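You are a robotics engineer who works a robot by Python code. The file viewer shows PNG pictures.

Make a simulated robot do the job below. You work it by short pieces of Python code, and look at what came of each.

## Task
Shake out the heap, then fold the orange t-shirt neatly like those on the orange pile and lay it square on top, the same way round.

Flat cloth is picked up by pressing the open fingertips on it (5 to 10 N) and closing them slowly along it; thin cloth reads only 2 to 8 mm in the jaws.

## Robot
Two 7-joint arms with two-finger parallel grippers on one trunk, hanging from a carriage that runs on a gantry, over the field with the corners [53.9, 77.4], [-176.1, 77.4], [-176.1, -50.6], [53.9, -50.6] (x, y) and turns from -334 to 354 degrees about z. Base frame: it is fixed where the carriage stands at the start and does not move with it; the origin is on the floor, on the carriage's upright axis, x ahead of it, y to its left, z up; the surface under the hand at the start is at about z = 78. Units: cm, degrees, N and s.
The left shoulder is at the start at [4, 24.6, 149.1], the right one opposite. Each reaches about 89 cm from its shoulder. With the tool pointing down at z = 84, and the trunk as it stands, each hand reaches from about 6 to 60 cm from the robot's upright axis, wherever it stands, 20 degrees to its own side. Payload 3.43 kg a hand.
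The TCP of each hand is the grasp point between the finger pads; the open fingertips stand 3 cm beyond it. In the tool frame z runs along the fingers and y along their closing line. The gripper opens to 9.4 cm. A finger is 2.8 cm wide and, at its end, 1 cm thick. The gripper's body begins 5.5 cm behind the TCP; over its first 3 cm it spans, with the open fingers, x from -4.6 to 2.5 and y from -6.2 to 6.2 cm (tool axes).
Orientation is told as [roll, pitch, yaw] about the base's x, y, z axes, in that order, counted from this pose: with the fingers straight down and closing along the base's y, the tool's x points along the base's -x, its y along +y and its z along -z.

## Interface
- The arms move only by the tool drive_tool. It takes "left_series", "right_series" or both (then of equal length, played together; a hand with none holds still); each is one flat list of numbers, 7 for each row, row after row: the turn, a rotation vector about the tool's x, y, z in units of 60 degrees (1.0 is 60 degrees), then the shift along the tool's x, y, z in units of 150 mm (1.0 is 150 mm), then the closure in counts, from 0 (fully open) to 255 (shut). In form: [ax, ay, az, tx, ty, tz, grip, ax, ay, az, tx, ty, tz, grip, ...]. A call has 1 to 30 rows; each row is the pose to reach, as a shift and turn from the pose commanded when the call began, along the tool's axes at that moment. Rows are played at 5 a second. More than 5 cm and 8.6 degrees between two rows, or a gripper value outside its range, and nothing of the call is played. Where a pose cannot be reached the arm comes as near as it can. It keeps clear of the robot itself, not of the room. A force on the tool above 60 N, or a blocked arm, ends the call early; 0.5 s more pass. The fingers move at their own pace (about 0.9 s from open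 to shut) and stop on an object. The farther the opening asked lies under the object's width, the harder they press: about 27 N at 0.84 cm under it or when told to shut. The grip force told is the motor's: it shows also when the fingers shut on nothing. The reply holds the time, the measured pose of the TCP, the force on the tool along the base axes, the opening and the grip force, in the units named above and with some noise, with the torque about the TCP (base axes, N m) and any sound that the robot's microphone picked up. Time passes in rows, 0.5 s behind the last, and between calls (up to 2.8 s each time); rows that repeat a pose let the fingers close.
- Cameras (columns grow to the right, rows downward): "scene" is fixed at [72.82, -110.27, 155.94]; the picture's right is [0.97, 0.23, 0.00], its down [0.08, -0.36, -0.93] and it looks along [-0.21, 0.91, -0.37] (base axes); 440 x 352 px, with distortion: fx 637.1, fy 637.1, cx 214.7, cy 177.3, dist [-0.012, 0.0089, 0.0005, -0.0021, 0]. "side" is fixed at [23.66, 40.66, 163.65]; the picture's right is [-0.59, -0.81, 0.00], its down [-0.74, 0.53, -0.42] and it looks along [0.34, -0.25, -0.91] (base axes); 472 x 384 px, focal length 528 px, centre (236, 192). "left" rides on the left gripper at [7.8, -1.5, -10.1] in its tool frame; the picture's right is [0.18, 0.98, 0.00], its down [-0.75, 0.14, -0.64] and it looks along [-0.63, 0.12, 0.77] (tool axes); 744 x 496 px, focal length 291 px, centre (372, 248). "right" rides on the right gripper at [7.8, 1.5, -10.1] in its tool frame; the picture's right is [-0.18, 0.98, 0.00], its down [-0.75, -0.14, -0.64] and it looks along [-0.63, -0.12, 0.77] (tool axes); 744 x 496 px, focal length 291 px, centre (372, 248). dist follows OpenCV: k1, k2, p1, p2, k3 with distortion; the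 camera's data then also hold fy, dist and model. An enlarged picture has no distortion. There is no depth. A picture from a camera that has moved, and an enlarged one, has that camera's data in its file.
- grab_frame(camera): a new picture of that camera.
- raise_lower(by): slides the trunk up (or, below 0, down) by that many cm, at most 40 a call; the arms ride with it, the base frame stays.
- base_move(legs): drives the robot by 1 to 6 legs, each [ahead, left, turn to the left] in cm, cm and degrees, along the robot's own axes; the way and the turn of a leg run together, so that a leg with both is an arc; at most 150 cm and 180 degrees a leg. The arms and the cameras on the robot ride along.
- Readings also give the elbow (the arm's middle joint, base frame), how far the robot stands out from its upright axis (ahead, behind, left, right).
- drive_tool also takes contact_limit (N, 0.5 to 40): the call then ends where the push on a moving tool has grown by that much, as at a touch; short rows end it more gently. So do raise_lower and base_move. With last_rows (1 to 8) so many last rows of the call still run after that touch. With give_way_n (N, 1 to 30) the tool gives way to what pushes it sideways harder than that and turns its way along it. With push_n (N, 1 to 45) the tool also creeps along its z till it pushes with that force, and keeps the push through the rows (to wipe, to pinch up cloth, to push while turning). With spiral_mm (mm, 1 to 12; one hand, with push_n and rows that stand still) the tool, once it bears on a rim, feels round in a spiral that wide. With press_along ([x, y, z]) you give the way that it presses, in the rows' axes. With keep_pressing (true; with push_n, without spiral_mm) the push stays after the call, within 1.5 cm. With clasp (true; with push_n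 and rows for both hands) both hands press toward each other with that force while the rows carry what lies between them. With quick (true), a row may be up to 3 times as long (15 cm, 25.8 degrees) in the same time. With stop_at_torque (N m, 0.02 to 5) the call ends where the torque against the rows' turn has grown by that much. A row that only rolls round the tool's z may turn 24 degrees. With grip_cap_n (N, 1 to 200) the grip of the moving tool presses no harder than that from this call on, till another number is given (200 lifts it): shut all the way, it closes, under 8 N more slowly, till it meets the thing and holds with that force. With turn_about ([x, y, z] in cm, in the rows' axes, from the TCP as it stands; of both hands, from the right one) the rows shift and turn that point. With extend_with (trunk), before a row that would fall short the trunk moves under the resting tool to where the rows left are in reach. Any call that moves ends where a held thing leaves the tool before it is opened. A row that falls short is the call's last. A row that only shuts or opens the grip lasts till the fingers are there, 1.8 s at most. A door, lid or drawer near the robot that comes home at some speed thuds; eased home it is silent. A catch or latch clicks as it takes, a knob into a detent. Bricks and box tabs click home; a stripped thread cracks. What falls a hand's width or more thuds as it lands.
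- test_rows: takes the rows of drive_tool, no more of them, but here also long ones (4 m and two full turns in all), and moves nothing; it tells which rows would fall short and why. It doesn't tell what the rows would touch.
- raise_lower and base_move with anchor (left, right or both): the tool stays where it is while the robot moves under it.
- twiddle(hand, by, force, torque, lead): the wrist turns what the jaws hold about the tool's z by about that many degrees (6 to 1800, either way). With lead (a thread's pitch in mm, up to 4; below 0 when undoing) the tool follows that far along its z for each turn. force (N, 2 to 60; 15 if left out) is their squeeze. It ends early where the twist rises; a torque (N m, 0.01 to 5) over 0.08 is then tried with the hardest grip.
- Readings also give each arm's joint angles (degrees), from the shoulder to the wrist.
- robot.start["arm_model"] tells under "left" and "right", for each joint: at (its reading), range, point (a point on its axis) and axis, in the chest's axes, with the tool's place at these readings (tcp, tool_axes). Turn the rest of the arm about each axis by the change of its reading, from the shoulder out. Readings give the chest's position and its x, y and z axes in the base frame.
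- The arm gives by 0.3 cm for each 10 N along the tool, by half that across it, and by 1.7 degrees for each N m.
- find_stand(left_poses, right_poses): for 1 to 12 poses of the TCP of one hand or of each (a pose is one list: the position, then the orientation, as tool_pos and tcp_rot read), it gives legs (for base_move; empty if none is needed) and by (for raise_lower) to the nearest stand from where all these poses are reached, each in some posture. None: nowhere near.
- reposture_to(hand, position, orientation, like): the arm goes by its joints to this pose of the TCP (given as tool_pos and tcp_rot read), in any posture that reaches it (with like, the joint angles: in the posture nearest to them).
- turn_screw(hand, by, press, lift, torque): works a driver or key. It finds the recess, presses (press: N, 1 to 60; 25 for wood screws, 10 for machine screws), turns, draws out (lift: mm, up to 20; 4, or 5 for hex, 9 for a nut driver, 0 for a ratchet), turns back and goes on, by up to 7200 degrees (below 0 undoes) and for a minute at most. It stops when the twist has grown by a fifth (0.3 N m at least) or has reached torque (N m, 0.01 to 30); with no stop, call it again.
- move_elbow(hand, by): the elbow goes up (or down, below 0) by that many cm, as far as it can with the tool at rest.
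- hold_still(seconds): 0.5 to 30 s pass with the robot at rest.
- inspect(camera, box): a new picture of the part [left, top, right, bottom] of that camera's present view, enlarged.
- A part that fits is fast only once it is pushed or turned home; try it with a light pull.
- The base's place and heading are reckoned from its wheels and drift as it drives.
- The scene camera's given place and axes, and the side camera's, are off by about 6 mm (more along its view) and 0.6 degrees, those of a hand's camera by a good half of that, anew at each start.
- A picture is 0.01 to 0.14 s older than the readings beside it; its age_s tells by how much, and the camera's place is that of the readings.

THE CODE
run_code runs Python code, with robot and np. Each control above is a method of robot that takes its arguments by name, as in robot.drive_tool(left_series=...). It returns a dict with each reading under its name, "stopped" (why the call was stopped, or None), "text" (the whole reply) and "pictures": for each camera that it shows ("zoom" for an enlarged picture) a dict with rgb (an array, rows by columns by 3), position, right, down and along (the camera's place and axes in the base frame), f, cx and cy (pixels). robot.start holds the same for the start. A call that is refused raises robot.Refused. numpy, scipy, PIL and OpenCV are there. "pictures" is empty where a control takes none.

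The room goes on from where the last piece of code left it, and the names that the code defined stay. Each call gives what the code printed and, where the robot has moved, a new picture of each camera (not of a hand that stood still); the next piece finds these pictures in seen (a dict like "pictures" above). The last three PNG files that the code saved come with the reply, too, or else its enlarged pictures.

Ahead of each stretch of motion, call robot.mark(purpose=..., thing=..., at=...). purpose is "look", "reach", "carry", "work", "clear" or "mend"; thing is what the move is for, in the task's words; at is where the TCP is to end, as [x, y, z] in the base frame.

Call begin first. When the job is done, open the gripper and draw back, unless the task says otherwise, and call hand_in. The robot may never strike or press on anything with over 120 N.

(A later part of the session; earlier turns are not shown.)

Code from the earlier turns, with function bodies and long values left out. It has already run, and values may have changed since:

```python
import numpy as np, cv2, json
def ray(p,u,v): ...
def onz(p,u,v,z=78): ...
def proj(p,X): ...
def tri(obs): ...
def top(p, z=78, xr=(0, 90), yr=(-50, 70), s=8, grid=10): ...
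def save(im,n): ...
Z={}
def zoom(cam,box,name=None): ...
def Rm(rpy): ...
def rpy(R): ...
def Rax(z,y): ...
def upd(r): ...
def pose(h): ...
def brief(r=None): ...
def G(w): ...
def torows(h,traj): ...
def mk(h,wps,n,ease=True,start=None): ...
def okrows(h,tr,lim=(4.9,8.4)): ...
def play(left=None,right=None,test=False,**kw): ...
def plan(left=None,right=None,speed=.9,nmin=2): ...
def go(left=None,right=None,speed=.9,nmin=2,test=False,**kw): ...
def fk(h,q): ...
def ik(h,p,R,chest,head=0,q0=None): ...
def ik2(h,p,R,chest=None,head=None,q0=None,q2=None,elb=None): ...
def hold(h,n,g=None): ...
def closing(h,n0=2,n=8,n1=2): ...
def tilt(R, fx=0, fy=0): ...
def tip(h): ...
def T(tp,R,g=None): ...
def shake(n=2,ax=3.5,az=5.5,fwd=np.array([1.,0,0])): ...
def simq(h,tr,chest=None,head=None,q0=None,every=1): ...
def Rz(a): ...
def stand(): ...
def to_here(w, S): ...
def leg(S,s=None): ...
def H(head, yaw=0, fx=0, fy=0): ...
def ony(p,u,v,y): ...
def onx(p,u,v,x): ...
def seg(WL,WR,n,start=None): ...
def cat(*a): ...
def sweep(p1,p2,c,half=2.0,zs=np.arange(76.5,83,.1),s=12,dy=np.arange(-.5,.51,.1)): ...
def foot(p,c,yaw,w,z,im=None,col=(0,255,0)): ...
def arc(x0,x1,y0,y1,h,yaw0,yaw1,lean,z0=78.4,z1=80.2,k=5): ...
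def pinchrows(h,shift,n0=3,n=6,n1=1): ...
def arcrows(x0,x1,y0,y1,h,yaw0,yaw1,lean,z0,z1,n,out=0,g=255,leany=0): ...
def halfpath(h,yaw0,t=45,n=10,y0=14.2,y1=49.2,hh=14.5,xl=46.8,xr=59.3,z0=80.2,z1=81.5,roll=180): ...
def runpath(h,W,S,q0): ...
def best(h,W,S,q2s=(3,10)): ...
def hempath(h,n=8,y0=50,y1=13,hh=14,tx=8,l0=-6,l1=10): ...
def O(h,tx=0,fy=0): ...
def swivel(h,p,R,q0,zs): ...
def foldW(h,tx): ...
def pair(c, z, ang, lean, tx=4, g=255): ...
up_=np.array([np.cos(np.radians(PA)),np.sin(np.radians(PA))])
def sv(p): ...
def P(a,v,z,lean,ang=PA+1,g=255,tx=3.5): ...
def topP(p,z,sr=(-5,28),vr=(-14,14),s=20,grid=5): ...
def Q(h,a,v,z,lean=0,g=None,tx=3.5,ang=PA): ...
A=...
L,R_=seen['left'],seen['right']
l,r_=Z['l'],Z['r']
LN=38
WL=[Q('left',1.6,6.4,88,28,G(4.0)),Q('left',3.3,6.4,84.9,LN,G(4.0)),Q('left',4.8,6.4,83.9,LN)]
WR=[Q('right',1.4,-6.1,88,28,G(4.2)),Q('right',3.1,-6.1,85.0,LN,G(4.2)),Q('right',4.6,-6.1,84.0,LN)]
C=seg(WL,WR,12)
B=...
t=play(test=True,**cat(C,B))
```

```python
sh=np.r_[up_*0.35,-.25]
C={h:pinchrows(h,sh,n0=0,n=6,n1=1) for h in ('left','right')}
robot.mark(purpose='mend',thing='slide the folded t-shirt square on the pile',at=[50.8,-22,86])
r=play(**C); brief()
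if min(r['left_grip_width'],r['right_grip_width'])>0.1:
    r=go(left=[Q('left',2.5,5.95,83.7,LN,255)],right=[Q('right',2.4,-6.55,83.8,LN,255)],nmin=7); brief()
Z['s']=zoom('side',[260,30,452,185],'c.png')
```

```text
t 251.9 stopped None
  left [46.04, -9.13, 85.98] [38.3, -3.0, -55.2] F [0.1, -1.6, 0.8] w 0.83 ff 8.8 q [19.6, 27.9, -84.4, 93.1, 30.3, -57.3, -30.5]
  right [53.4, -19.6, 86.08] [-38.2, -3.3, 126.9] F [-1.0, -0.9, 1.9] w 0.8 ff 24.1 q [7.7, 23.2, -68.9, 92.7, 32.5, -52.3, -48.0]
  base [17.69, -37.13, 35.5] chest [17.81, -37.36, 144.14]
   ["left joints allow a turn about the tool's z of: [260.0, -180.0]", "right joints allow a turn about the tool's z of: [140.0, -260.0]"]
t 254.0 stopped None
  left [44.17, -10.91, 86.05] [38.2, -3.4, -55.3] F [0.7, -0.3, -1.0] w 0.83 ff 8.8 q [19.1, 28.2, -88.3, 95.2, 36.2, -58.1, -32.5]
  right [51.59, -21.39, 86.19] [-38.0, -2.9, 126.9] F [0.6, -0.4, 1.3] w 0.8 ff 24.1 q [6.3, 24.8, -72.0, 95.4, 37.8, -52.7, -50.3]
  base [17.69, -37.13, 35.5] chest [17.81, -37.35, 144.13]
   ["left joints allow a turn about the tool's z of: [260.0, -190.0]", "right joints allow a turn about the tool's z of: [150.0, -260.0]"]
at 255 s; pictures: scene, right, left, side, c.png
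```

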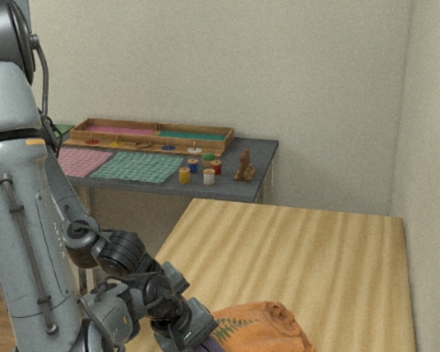

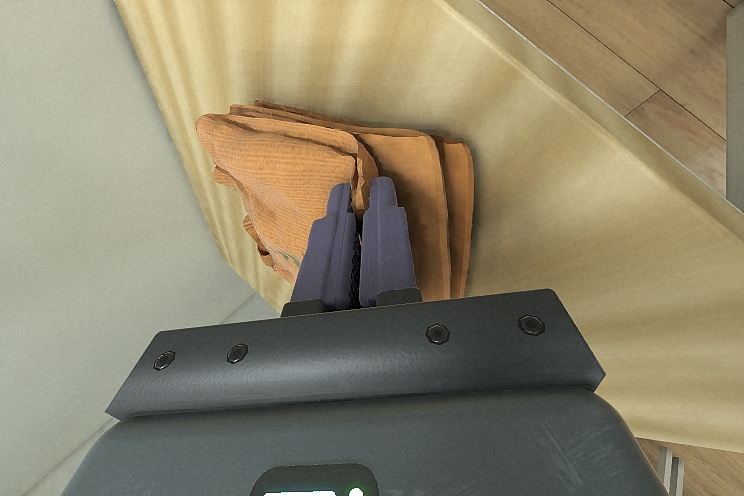

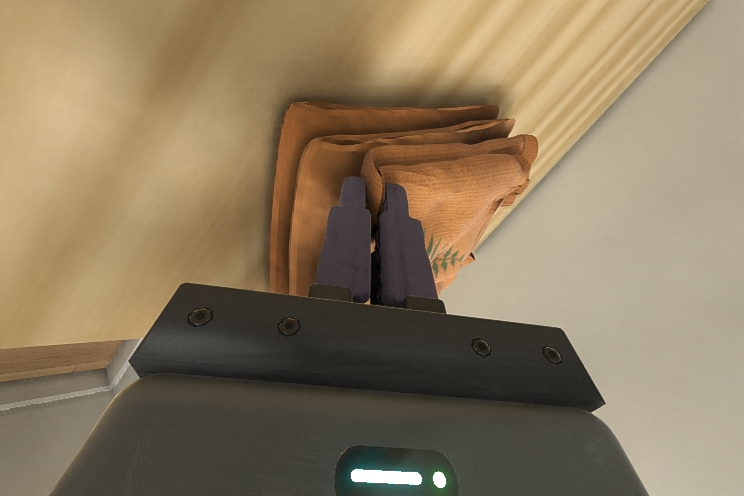

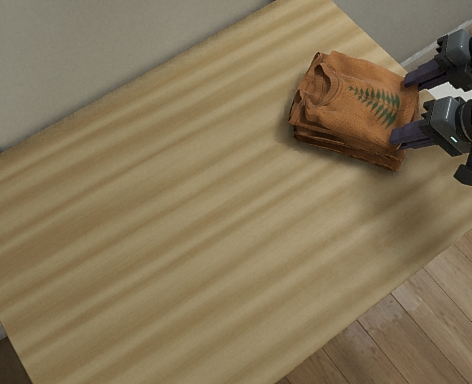

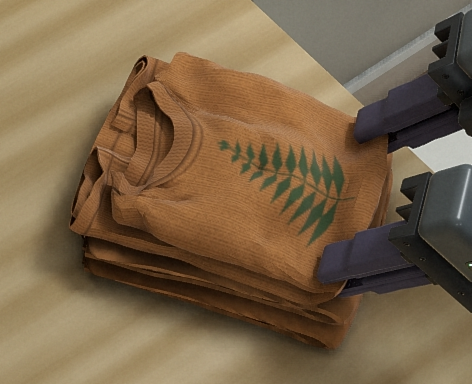

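```python
A=seg([Q('left',0.4,5.95,83.8,LN,255)],[Q('right',0.3,-6.55,83.9,LN,255)],6)
O2={'left':[Q('left',0.4,5.95,83.9,LN,G(2)),Q('left',0.3,5.95,84.1,LN,G(3.2)),Q('left',0.1,5.95,84.3,LN,G(4.2)),Q('left',-.2,5.95,84.6,LN,G(4.4))],
    'right':[Q('right',0.3,-6.55,84,LN,G(2)),Q('right',0.2,-6.55,84.2,LN,G(3.2)),Q('right',0,-6.55,84.4,LN,G(4.2)),Q('right',-.3,-6.55,84.7,LN,G(4.4))]}
B=seg([Q('left',-2.3,6,87.3,34,G(4.4)),Q('left',1,6,92,22),Q('left',10,5.8,93,6,G(4.2)),Q('left',15.5,5.7,91.5,0)],
      [Q('right',-2.4,-6.6,87.4,34,G(4.4)),Q('right',1,-7,92,22),Q('right',10,-7.6,93,6,G(4.2)),Q('right',15.5,-7.8,91.5,0)],14,O2)
C=cat(A,O2,B); print([okrows(h,C[h]) for h in C]); t=play(test=True,**C)
if 'short' not in t['text']:
    r=play(**A)
    robot.mark(purpose='mend',thing='shoulders of the folded t-shirt, to cover the hem',at=[64.3,-13.6,86])
    r=play(**cat(O2,B)); brief()
    Z['l']=zoom('left',[200,40,500,240],'b.png'); Z['r']=zoom('right',[250,40,550,240],'c.png')
    save(np.hstack([topP(robot.grab_frame(camera='left')['pictures']['left'],84),topP(robot.grab_frame(camera='right')['pictures']['right'],84)]),'a.png')
```

```text
[True, True]
every row is in reach
t 260.7 stopped None
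  left [56.32, -2.52, 94.51] [-0.1, -3.4, -54.5] F [-1.0, -1.6, 0.4] w 4.16 ff 0.1 q [17.9, -8.9, -14.4, 75.6, -7.2, -94.3, -66.1]
  right [64.41, -13.68, 94.5] [0.0, -3.3, 126.0] F [0.0, -1.0, 1.0] w 4.13 ff 0.0 q [17.7, -8.3, -15.6, 76.2, 3.9, -94.6, -77.3]
  base [17.69, -37.13, 35.5] chest [17.8, -37.36, 144.07]
   ["left joints allow a turn about the tool's z of: [180.0, -130.0]", "right joints allow a turn about the tool's z of: [130.0, -170.0]"]
at 261 s; pictures: scene, right, left, side, b.png, c.png, a.png
```

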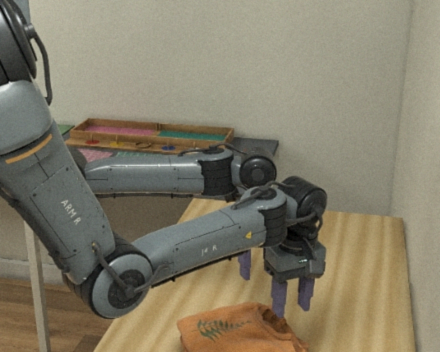

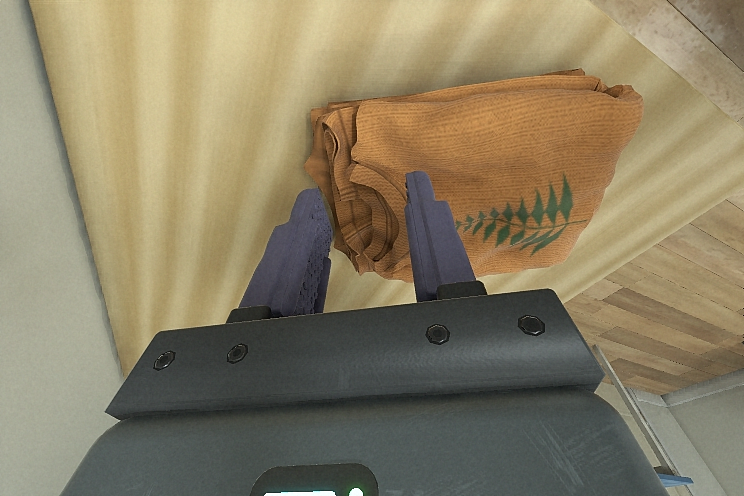

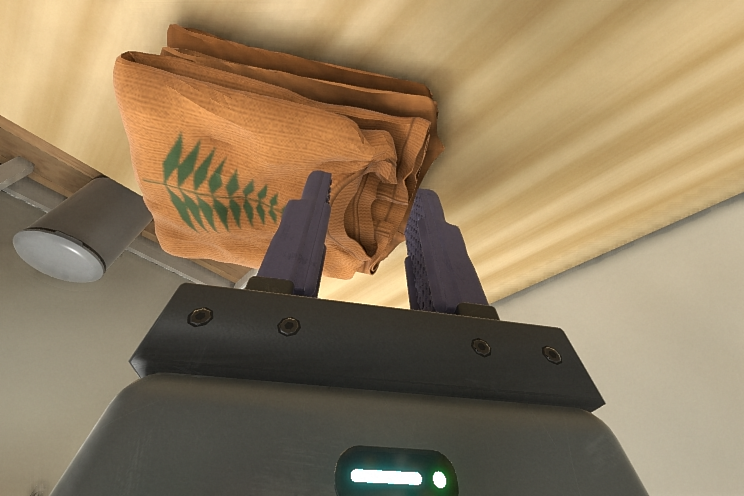

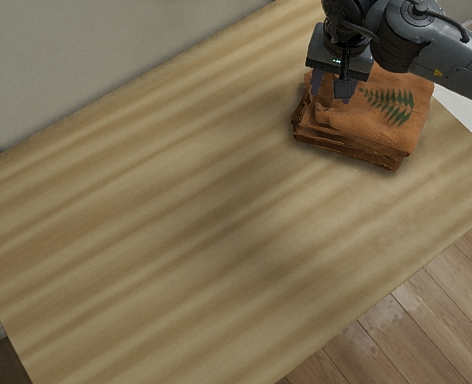

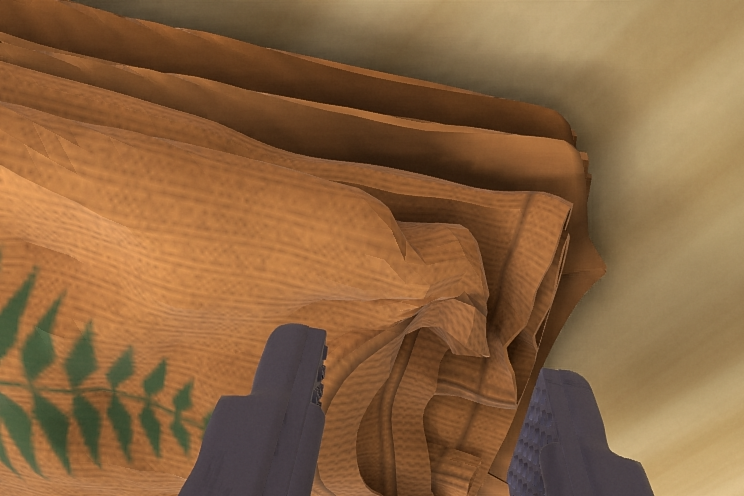

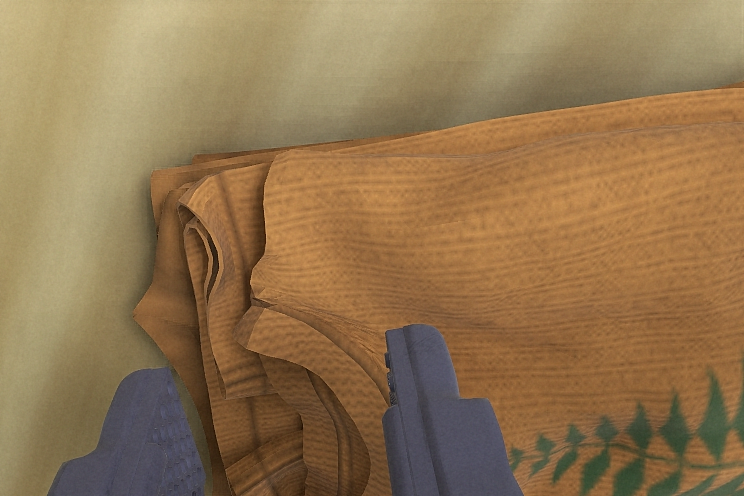

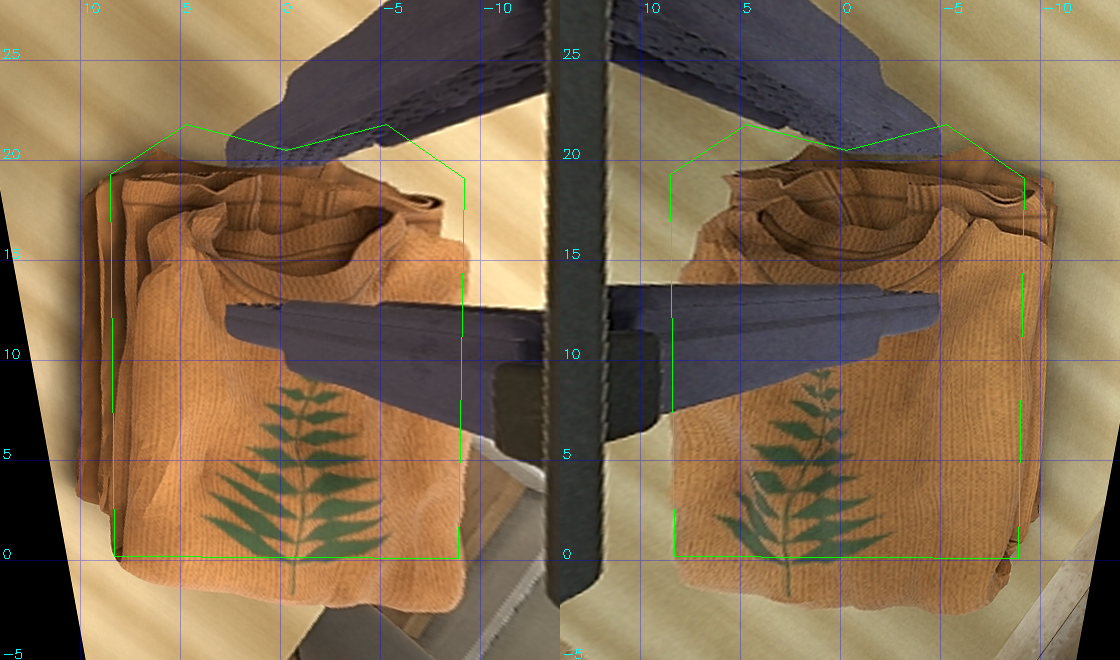

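```python
A=seg([Q('left',15.9,5.7,87,0,G(4.2)),Q('left',15.9,5.7,83.05)],[Q('right',15.1,-8.0,87,0,G(4.2)),Q('right',15.1,-8.0,83.05)],7)
r=play(**A)
sh=np.r_[up_*0.7,0]
C={h:pinchrows(h,sh,n0=0,n=6,n1=1) for h in ('left','right')}
B=seg([Q('left',16.9,5.9,85.3,0,255)],[Q('right',16.4,-7.9,85.3,0,255)],4,C)
r=play(**cat(C,B)); brief()
Z['l2']=zoom('left',[250,110,490,270],'a.png'); Z['r2']=zoom('right',[250,110,490,270],'b.png')
```

```text
t 265.3 stopped None
  left [57.37, -1.44, 88.36] [0.1, -3.5, -54.0] F [-0.4, -0.9, 0.3] w 0.42 ff 5.5 q [21.9, -8.4, -14.1, 60.7, -7.8, -82.8, -65.3]
  right [65.23, -13.2, 88.26] [0.0, -3.3, 125.7] F [0.2, -0.6, 0.0] w 0.26 ff 14.1 q [20.3, -9.0, -13.7, 62.5, 2.0, -83.5, -76.6]
  base [17.69, -37.13, 35.5] chest [17.81, -37.35, 144.07]
   ["left joints allow a turn about the tool's z of: [240.0, -40.0]", "right joints allow a turn about the tool's z of: [20.0, -240.0]"]
at 265 s; pictures: scene, right, left, side, a.png, b.png
```

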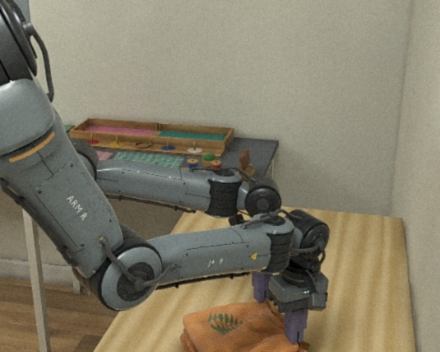

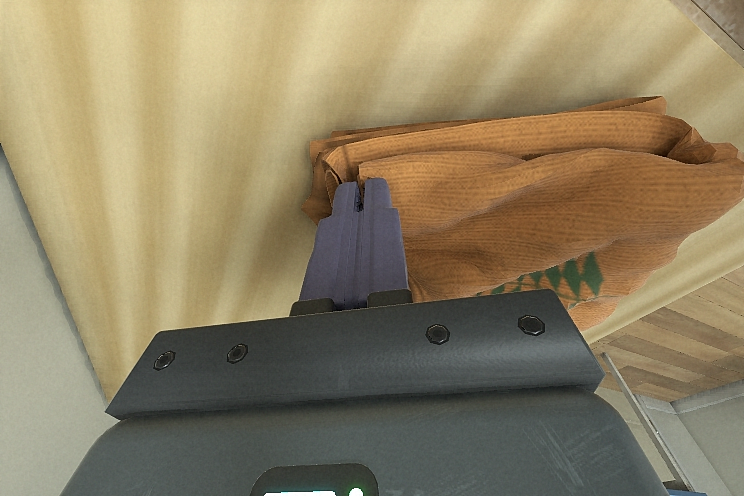

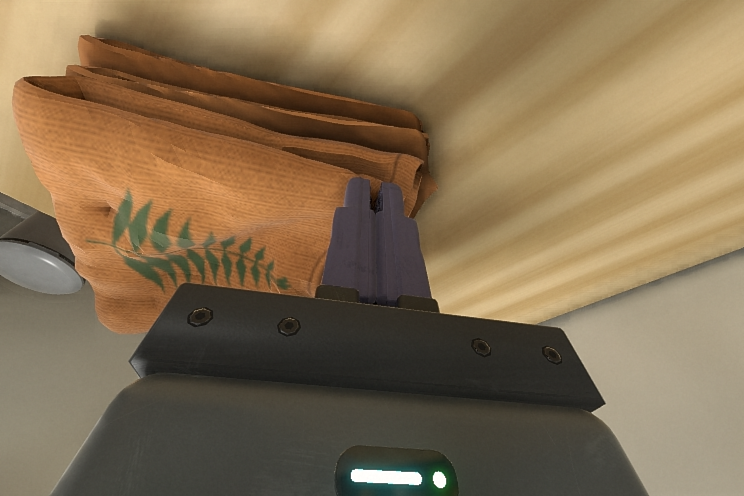

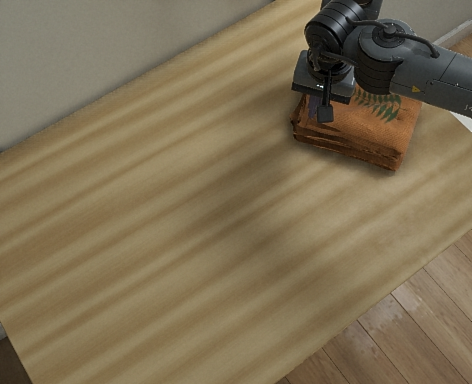

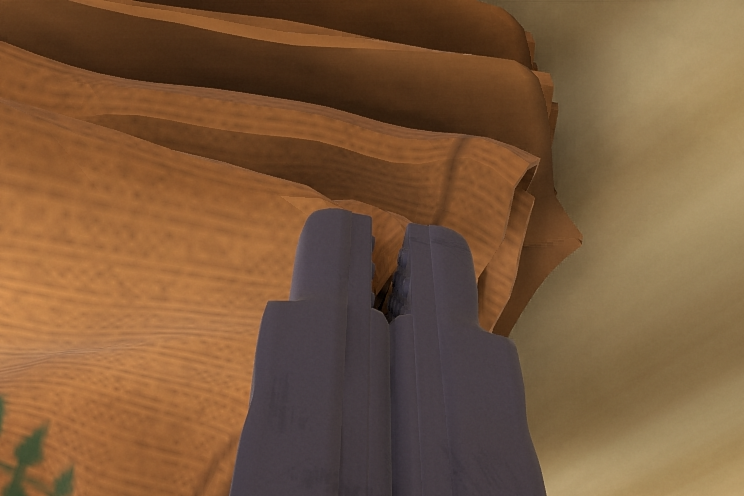

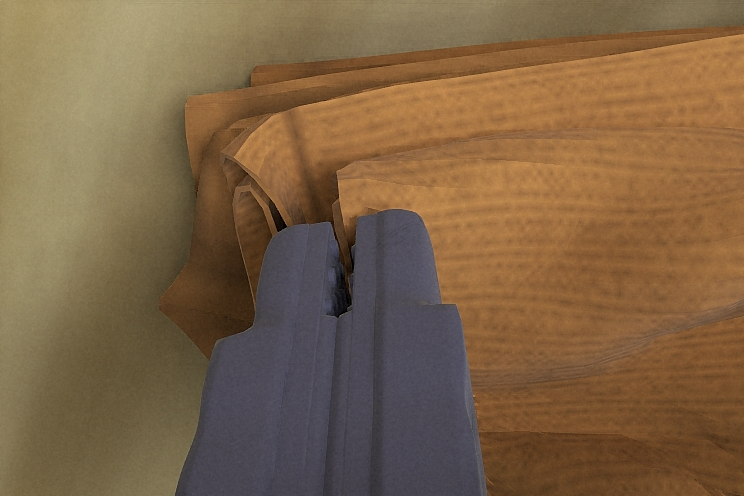

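```python
print(brief())
C=seg([Q('left',17.7,6.1,85.4,-3,255),Q('left',18.3,6.3,83.8,-8)],[Q('right',17.7,-7.7,85.4,-3,255),Q('right',18.7,-7.6,83.8,-8)],8)
print(play(test=True,**C))
zoom('side',[260,30,452,185],'s.png')
```

```text
t 265.3 stopped None
  left [57.37, -1.44, 88.36] [0.1, -3.5, -54.0] F [-0.4, -0.9, 0.3] w 0.42 ff 5.5 q [21.9, -8.4, -14.1, 60.7, -7.8, -82.8, -65.3]
  right [65.23, -13.2, 88.26] [0.0, -3.3, 125.7] F [0.2, -0.6, 0.0] w 0.26 ff 14.1 q [20.3, -9.0, -13.7, 62.5, 2.0, -83.5, -76.6]
  base [17.69, -37.13, 35.5] chest [17.81, -37.35, 144.07]
   ["left joints allow a turn about the tool's z of: [240.0, -40.0]", "right joints allow a turn about the tool's z of: [20.0, -240.0]"]
None
every row is in reach
{'stopped': None, 'text': 'every row is in reach', 'every row is in reach': '', 'pictures': {}}
at 265 s; pictures: scene, side, s.png
```

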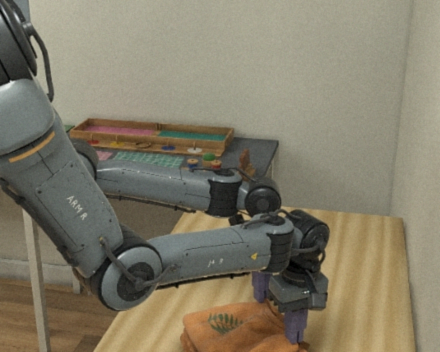

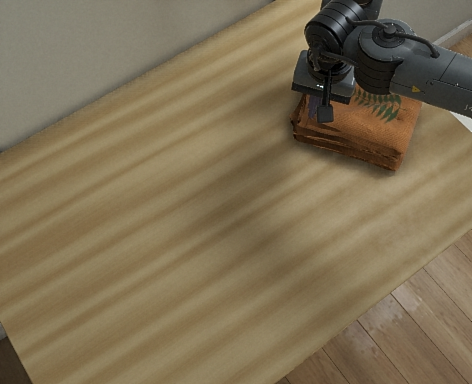

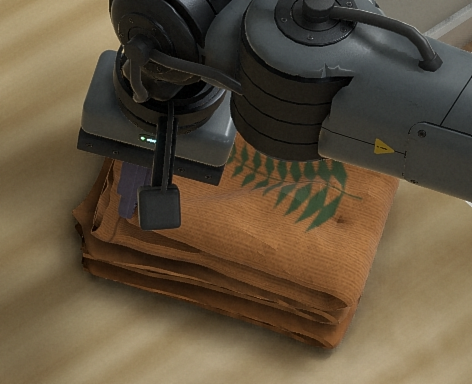

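```python
e=Q('right',18.7,-7.6,83.8,-8)
robot.mark(purpose='mend',thing='orange t-shirt',at=[float(x) for x in e[0]])
r=play(**C)
print(brief())
pl=robot.grab_frame(camera='left')['pictures']['left']; pr=robot.grab_frame(camera='right')['pictures']['right']
save(np.hstack([topP(pl,84),topP(pr,84)]),'t.png')
zoom('side',[260,30,452,185],'s.png'); zoom('scene',[160,250,340,352],'c.png')
```

```text
t 268.1 stopped None
  left [58.66, -0.01, 86.71] [-7.7, -3.4, -54.5] F [-1.4, -1.1, 0.0] w 0.42 ff 6.1 q [33.7, -10.7, -8.9, 39.4, -8.5, -80.9, -68.0]
  right [67.28, -11.47, 86.75] [8.3, -3.8, 125.5] F [2.1, 0.1, 0.9] w 0.26 ff 14.4 q [34.9, -11.9, -7.2, 37.3, 0.1, -80.8, -77.5]
  base [17.69, -37.13, 35.5] chest [17.82, -37.35, 144.07]
   ["left joints allow a turn about the tool's z of: [140.0, -100.0]", "right joints allow a turn about the tool's z of: [290.0, -140.0]"]
None
at 269 s; pictures: scene, right, left, side, t.png, s.png, c.png
```

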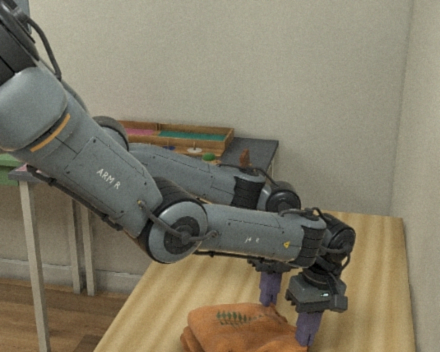

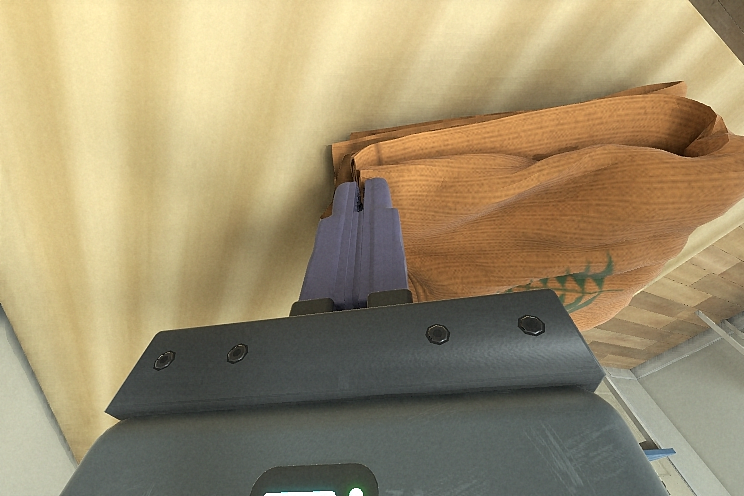

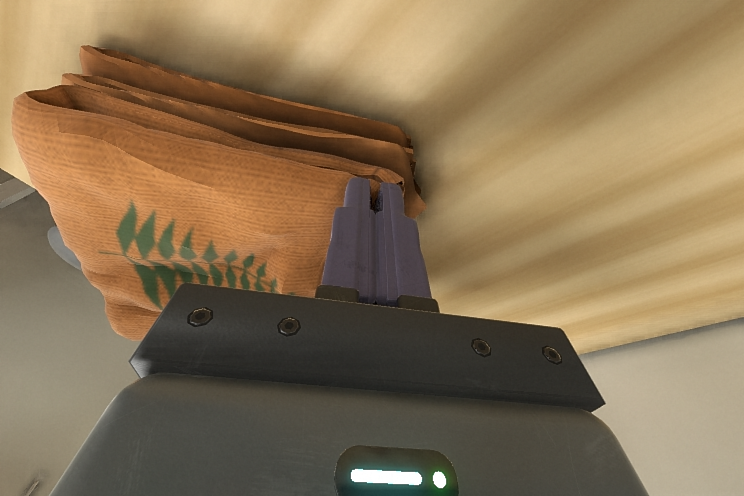

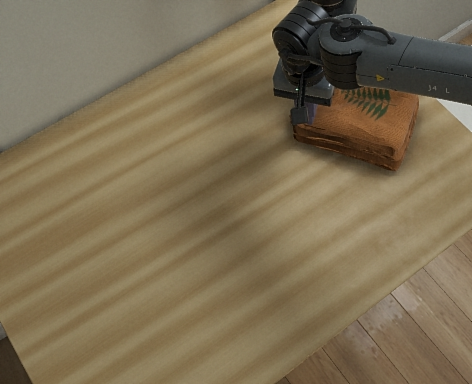

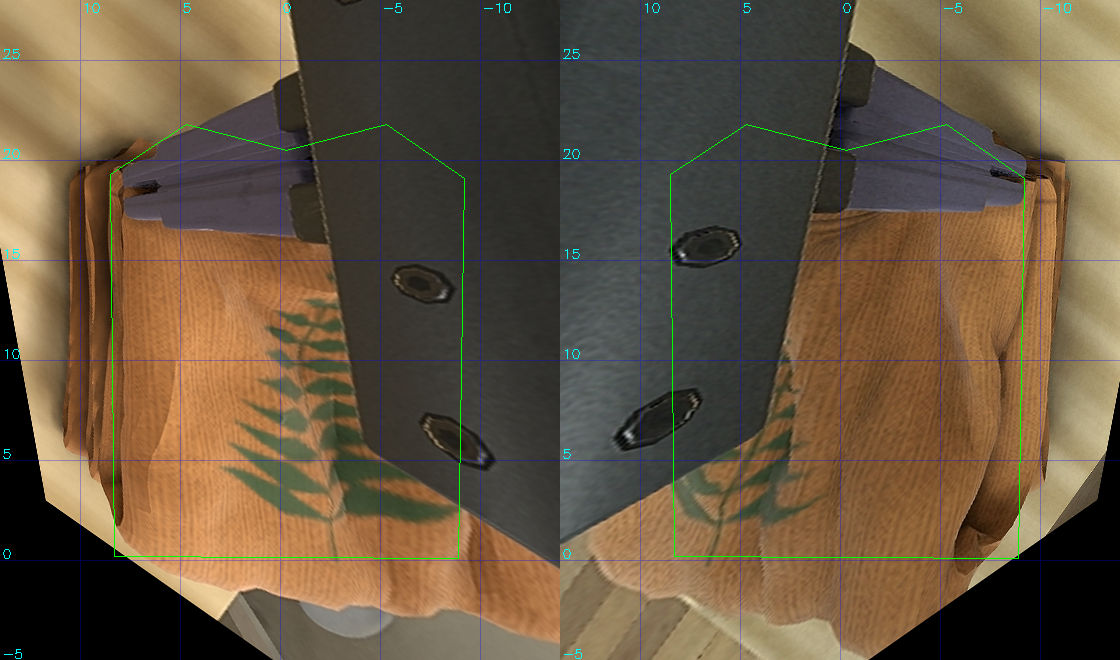

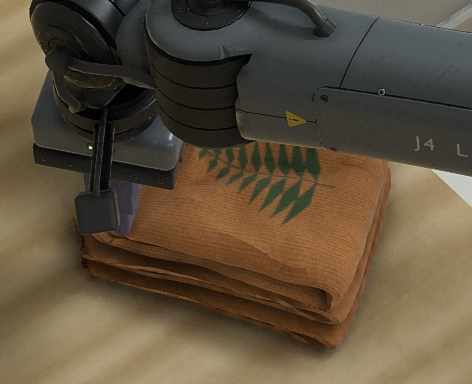

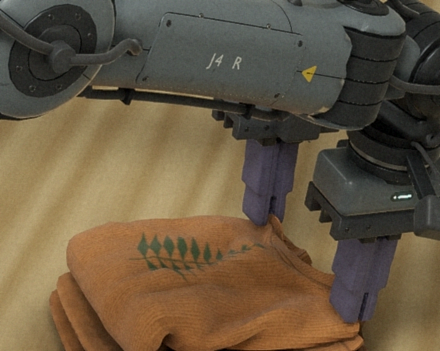

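```python
A=seg([Q('left',18.35,6.3,83.9,-8,G(1.2)),Q('left',18.4,6.3,85.0,-8,G(2.4))],[Q('right',18.75,-7.6,83.9,-8,G(1.2)),Q('right',18.8,-7.6,85.0,-8,G(2.4))],5)
B=seg([Q('left',18.0,6.5,89,-6,G(2.6)),Q('left',13,8,94,-3,G(5)),Q('left',8,10,97,0,G(8))],[Q('right',18.3,-7.8,89,-6,G(2.6)),Q('right',13,-9,94,-3,G(5)),Q('right',8,-11,97,0,G(8))],10,start=A)
S=cat(A,B)
print(okrows(S['left']),okrows(S['right']))
t=play(test=True,**S)
```

```text
Traceback (most recent call last):
  File "code114", line 4, in <module>
    print(okrows(S['left']),okrows(S['right']))
          ~~~~~~^^^^^^^^^^^
TypeError: okrows() missing 1 required positional argument: 'tr'
at 269 s; pictures: none, as the robot has not moved
```

```python
print(okrows('left',S['left']),okrows('right',S['right']))
t=play(test=True,**S)
for k in S['left']: print(np.round(k[0],1),round(k[2]))
```

```text
True True
every row is in reach
[58.6 -0.  86.8] 241
[58.6 -0.1 87. ] 217
[58.6 -0.1 87.3] 206
[58.7 -0.  87.8] 194
[58.7 -0.  88. ] 190
[58.7 -0.  88.6] 189
[58.5 -0.1 90.3] 187
[58.1 -0.2 92.3] 181
[56.9 -0.6 94. ] 162
[55.2 -1.2 95.5] 142
[53.3 -1.9 96.8] 122
[51.6 -2.4 98. ] 95
[49.7 -2.9 99.1] 67
[48.2 -3.2 99.8] 45
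[ 47.7  -3.4 100. ] 38
at 269 s; pictures: scene, side
```

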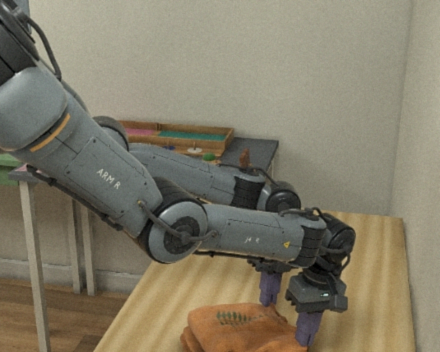

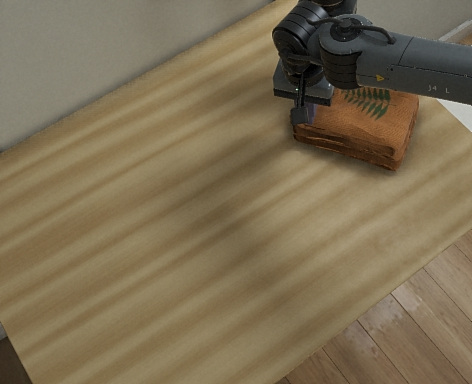

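```python
A0=seg([Q('left',18.35,6.3,83.85,-8,G(1.5))],[Q('right',18.75,-7.6,83.85,-8,G(1.5))],3)
A=seg([Q('left',18.4,6.3,85.0,-8,G(2.4))],[Q('right',18.8,-7.6,85.0,-8,G(2.4))],3,start=A0)
B=seg([Q('left',18.0,6.5,89,-6,G(2.6)),Q('left',13,8,94,-3,G(5)),Q('left',8,10,97,0,G(8))],[Q('right',18.3,-7.8,89,-6,G(2.6)),Q('right',13,-9,94,-3,G(5)),Q('right',8,-11,97,0,G(8))],10,start=A)
S=cat(cat(A0,A),B)
assert okrows('left',S['left']) and okrows('right',S['right'])
robot.mark(purpose='clear',thing='orange t-shirt',at=[float(x) for x in S['right'][-1][0]])
r=play(**S)
print(brief())
pl=robot.grab_frame(camera='left')['pictures']['left']; pr=robot.grab_frame(camera='right')['pictures']['right']
save(np.hstack([topP(pl,84),topP(pr,84)]),'t.png')
zoom('side',[260,30,452,185],'s.png'); zoom('scene',[160,250,340,352],'c.png')
```

```text
t 272.5 stopped None
  left [47.74, -3.37, 100.02] [-0.3, -3.8, -53.9] F [0.0, -1.1, -0.6] w 8.0 ff 0.0 q [4.5, -7.7, -11.3, 101.6, -9.7, -107.3, -68.0]
  right [60.13, -20.66, 100.07] [0.0, -3.3, 125.9] F [1.8, -0.2, 0.9] w 8.06 ff 0.1 q [5.7, -3.5, -17.3, 101.7, 5.2, -107.2, -78.1]
  base [17.69, -37.13, 35.5] chest [17.81, -37.36, 144.09]
   ["left joints allow a turn about the tool's z of: [30.0, -30.0]", "right joints allow a turn about the tool's z of: [40.0, -70.0]"]
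None
at 273 s; pictures: scene, right, left, side, t.png, s.png, c.png
```

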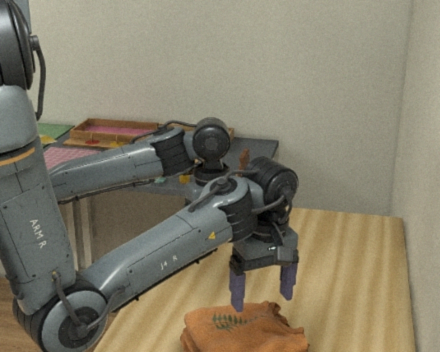

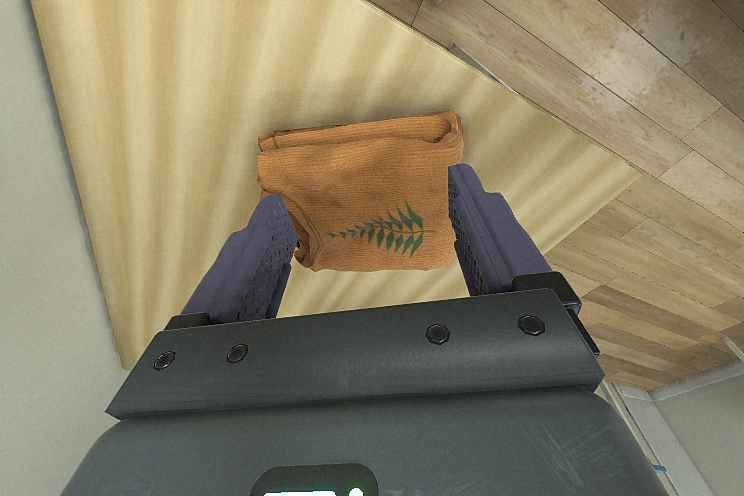

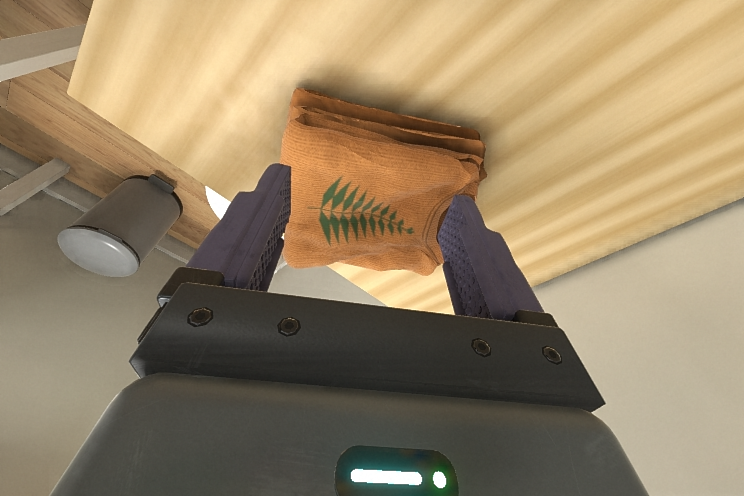

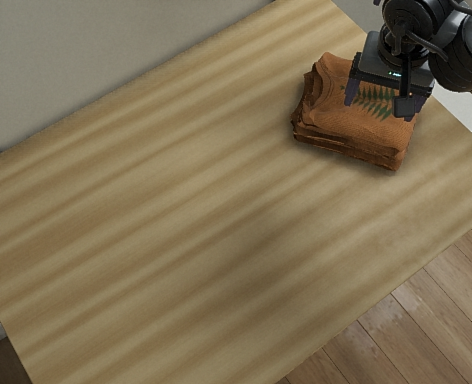

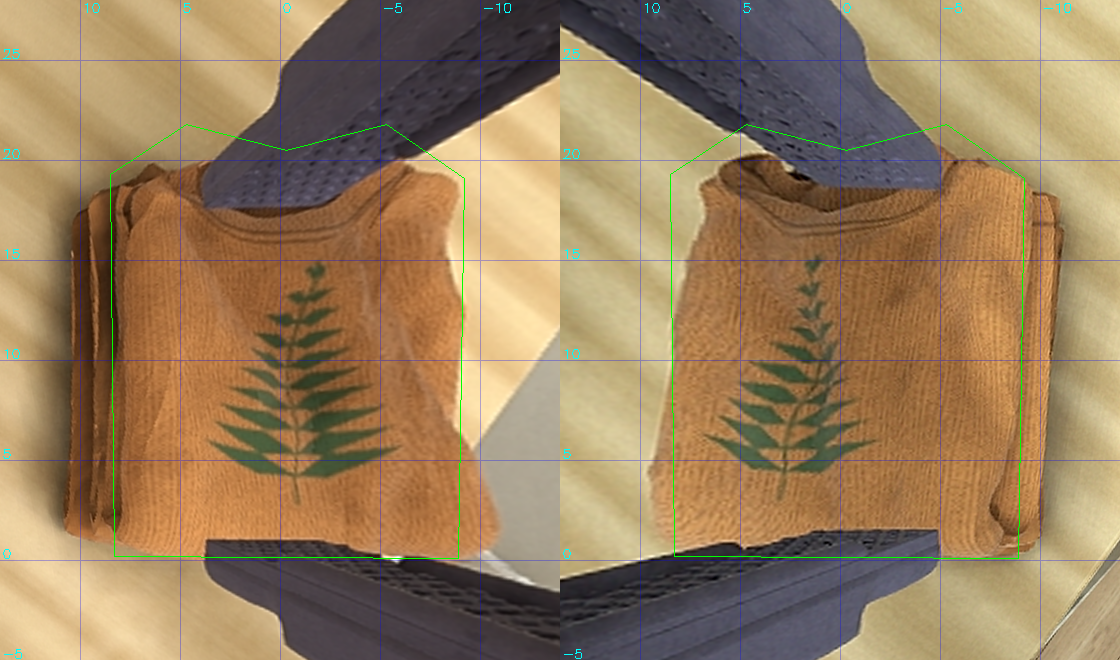

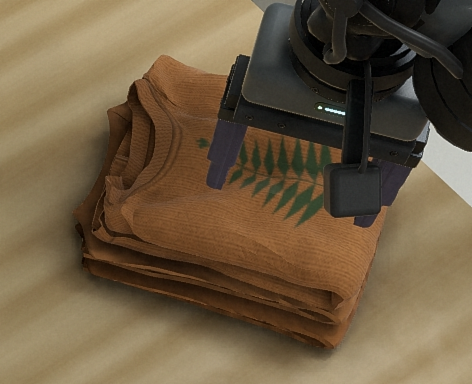

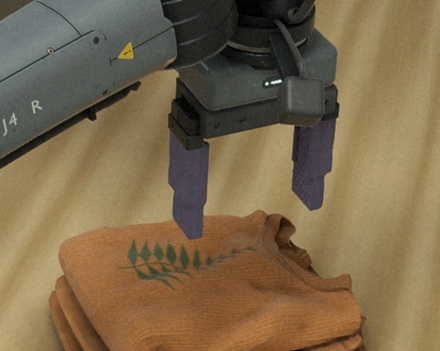

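```python
zl=zoom('left',[255,70,515,290],'zl.png'); zr=zoom('right',[235,85,495,290],'zr.png'); zs=zoom('side',[275,40,435,180],'zs.png')
print(zl['rgb'].shape,zr['rgb'].shape,zs['rgb'].shape)
```

```text
(496, 744, 3) (496, 744, 3) (384, 472, 3)
at 273 s; pictures: zl.png, zr.png, zs.png
```

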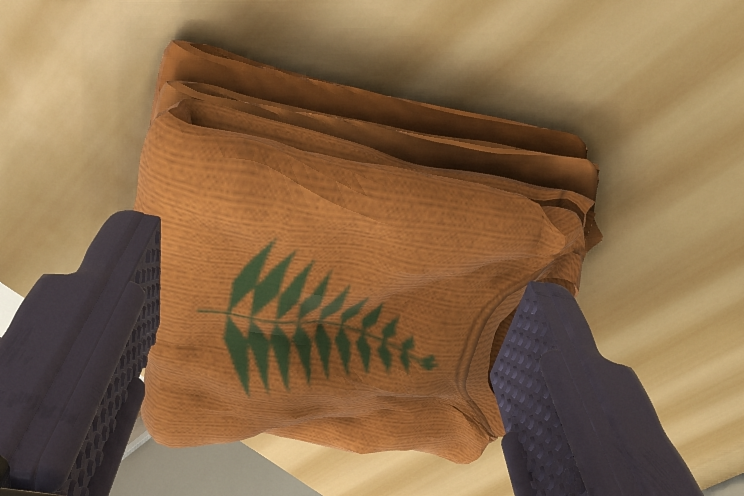

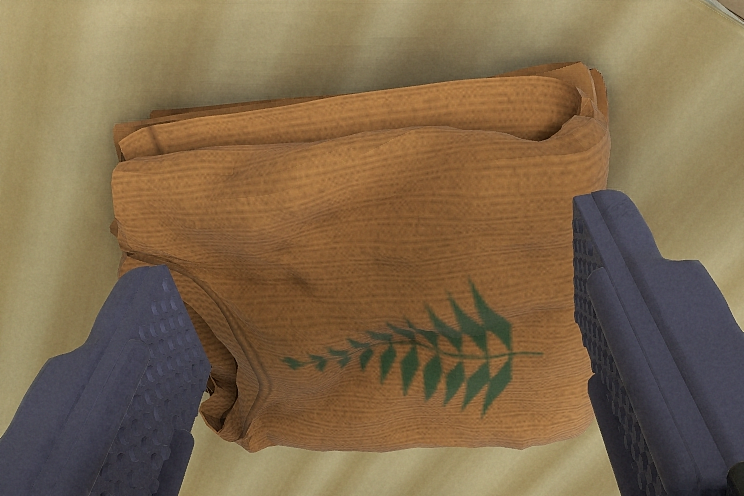

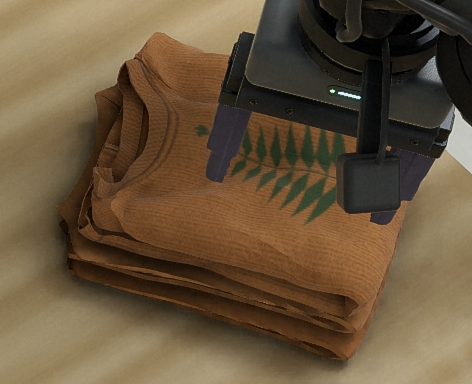

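```python
for n,o in {'stem':[(zl,197,310),(zr,543,354)],'tip':[(zl,436,365),(zr,283,361),(zs,196,129)],'leafL':[(zl,276,238),(zr,481,418),(zs,304,225)],'leafR':[(zl,249,398),(zr,469,277)],
 'foldL':[(zl,165,112),(zs,358,303)],'shR':[(zr,114,168),(zs,158,33)]}.items():
    X,e=tri(o); print(n,sv(X),e)
for n,(p,u,v,z) in {'R bottom fold corner':(zr,585,88,83),'R pile corner':(zr,581,63,81.3),'R hem corner':(zr,119,142,82.5),'R pile shoulder':(zr,113,125,81.3),'L pile corner':(zl,165,82,81.3),'L bottom fold':(zl,183,100,82.7),'L hem':(zl,590,200,82.5),'L pile shoulder':(zl,597,166,81.3)}.items():
    print(n,sv(onz(p,u,v,z)))
```

```text
stem [ 3.21  0.96 86.46] [0.05 0.05]
tip [14.41 -0.2  85.7 ] [0.31 0.17 0.34]
leafL [ 6.15  5.01 85.79] [0.27 0.09 0.26]
leafR [ 5.91 -3.67 86.61] [0.06 0.06]
foldL [ 1.1   7.52 82.34] [0.18 0.18]
shR [18.99 -9.   83.08] [0.2 0.2]
R bottom fold corner [ 0.81 -8.67 83.  ]
R pile corner [ 0.6  -8.96 81.3 ]
R hem corner [18.8  -9.77 82.5 ]
R pile shoulder [ 19.27 -10.05  81.3 ]
L pile corner [ 0.69  8.26 81.3 ]
L bottom fold [ 1.69  8.22 82.7 ]
L hem [19.29  7.34 82.5 ]
L pile shoulder [19.45  8.39 81.3 ]
at 273 s; pictures: none, as the robot has not moved
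```

Request:
hand_in()

```text
Handed in.
```

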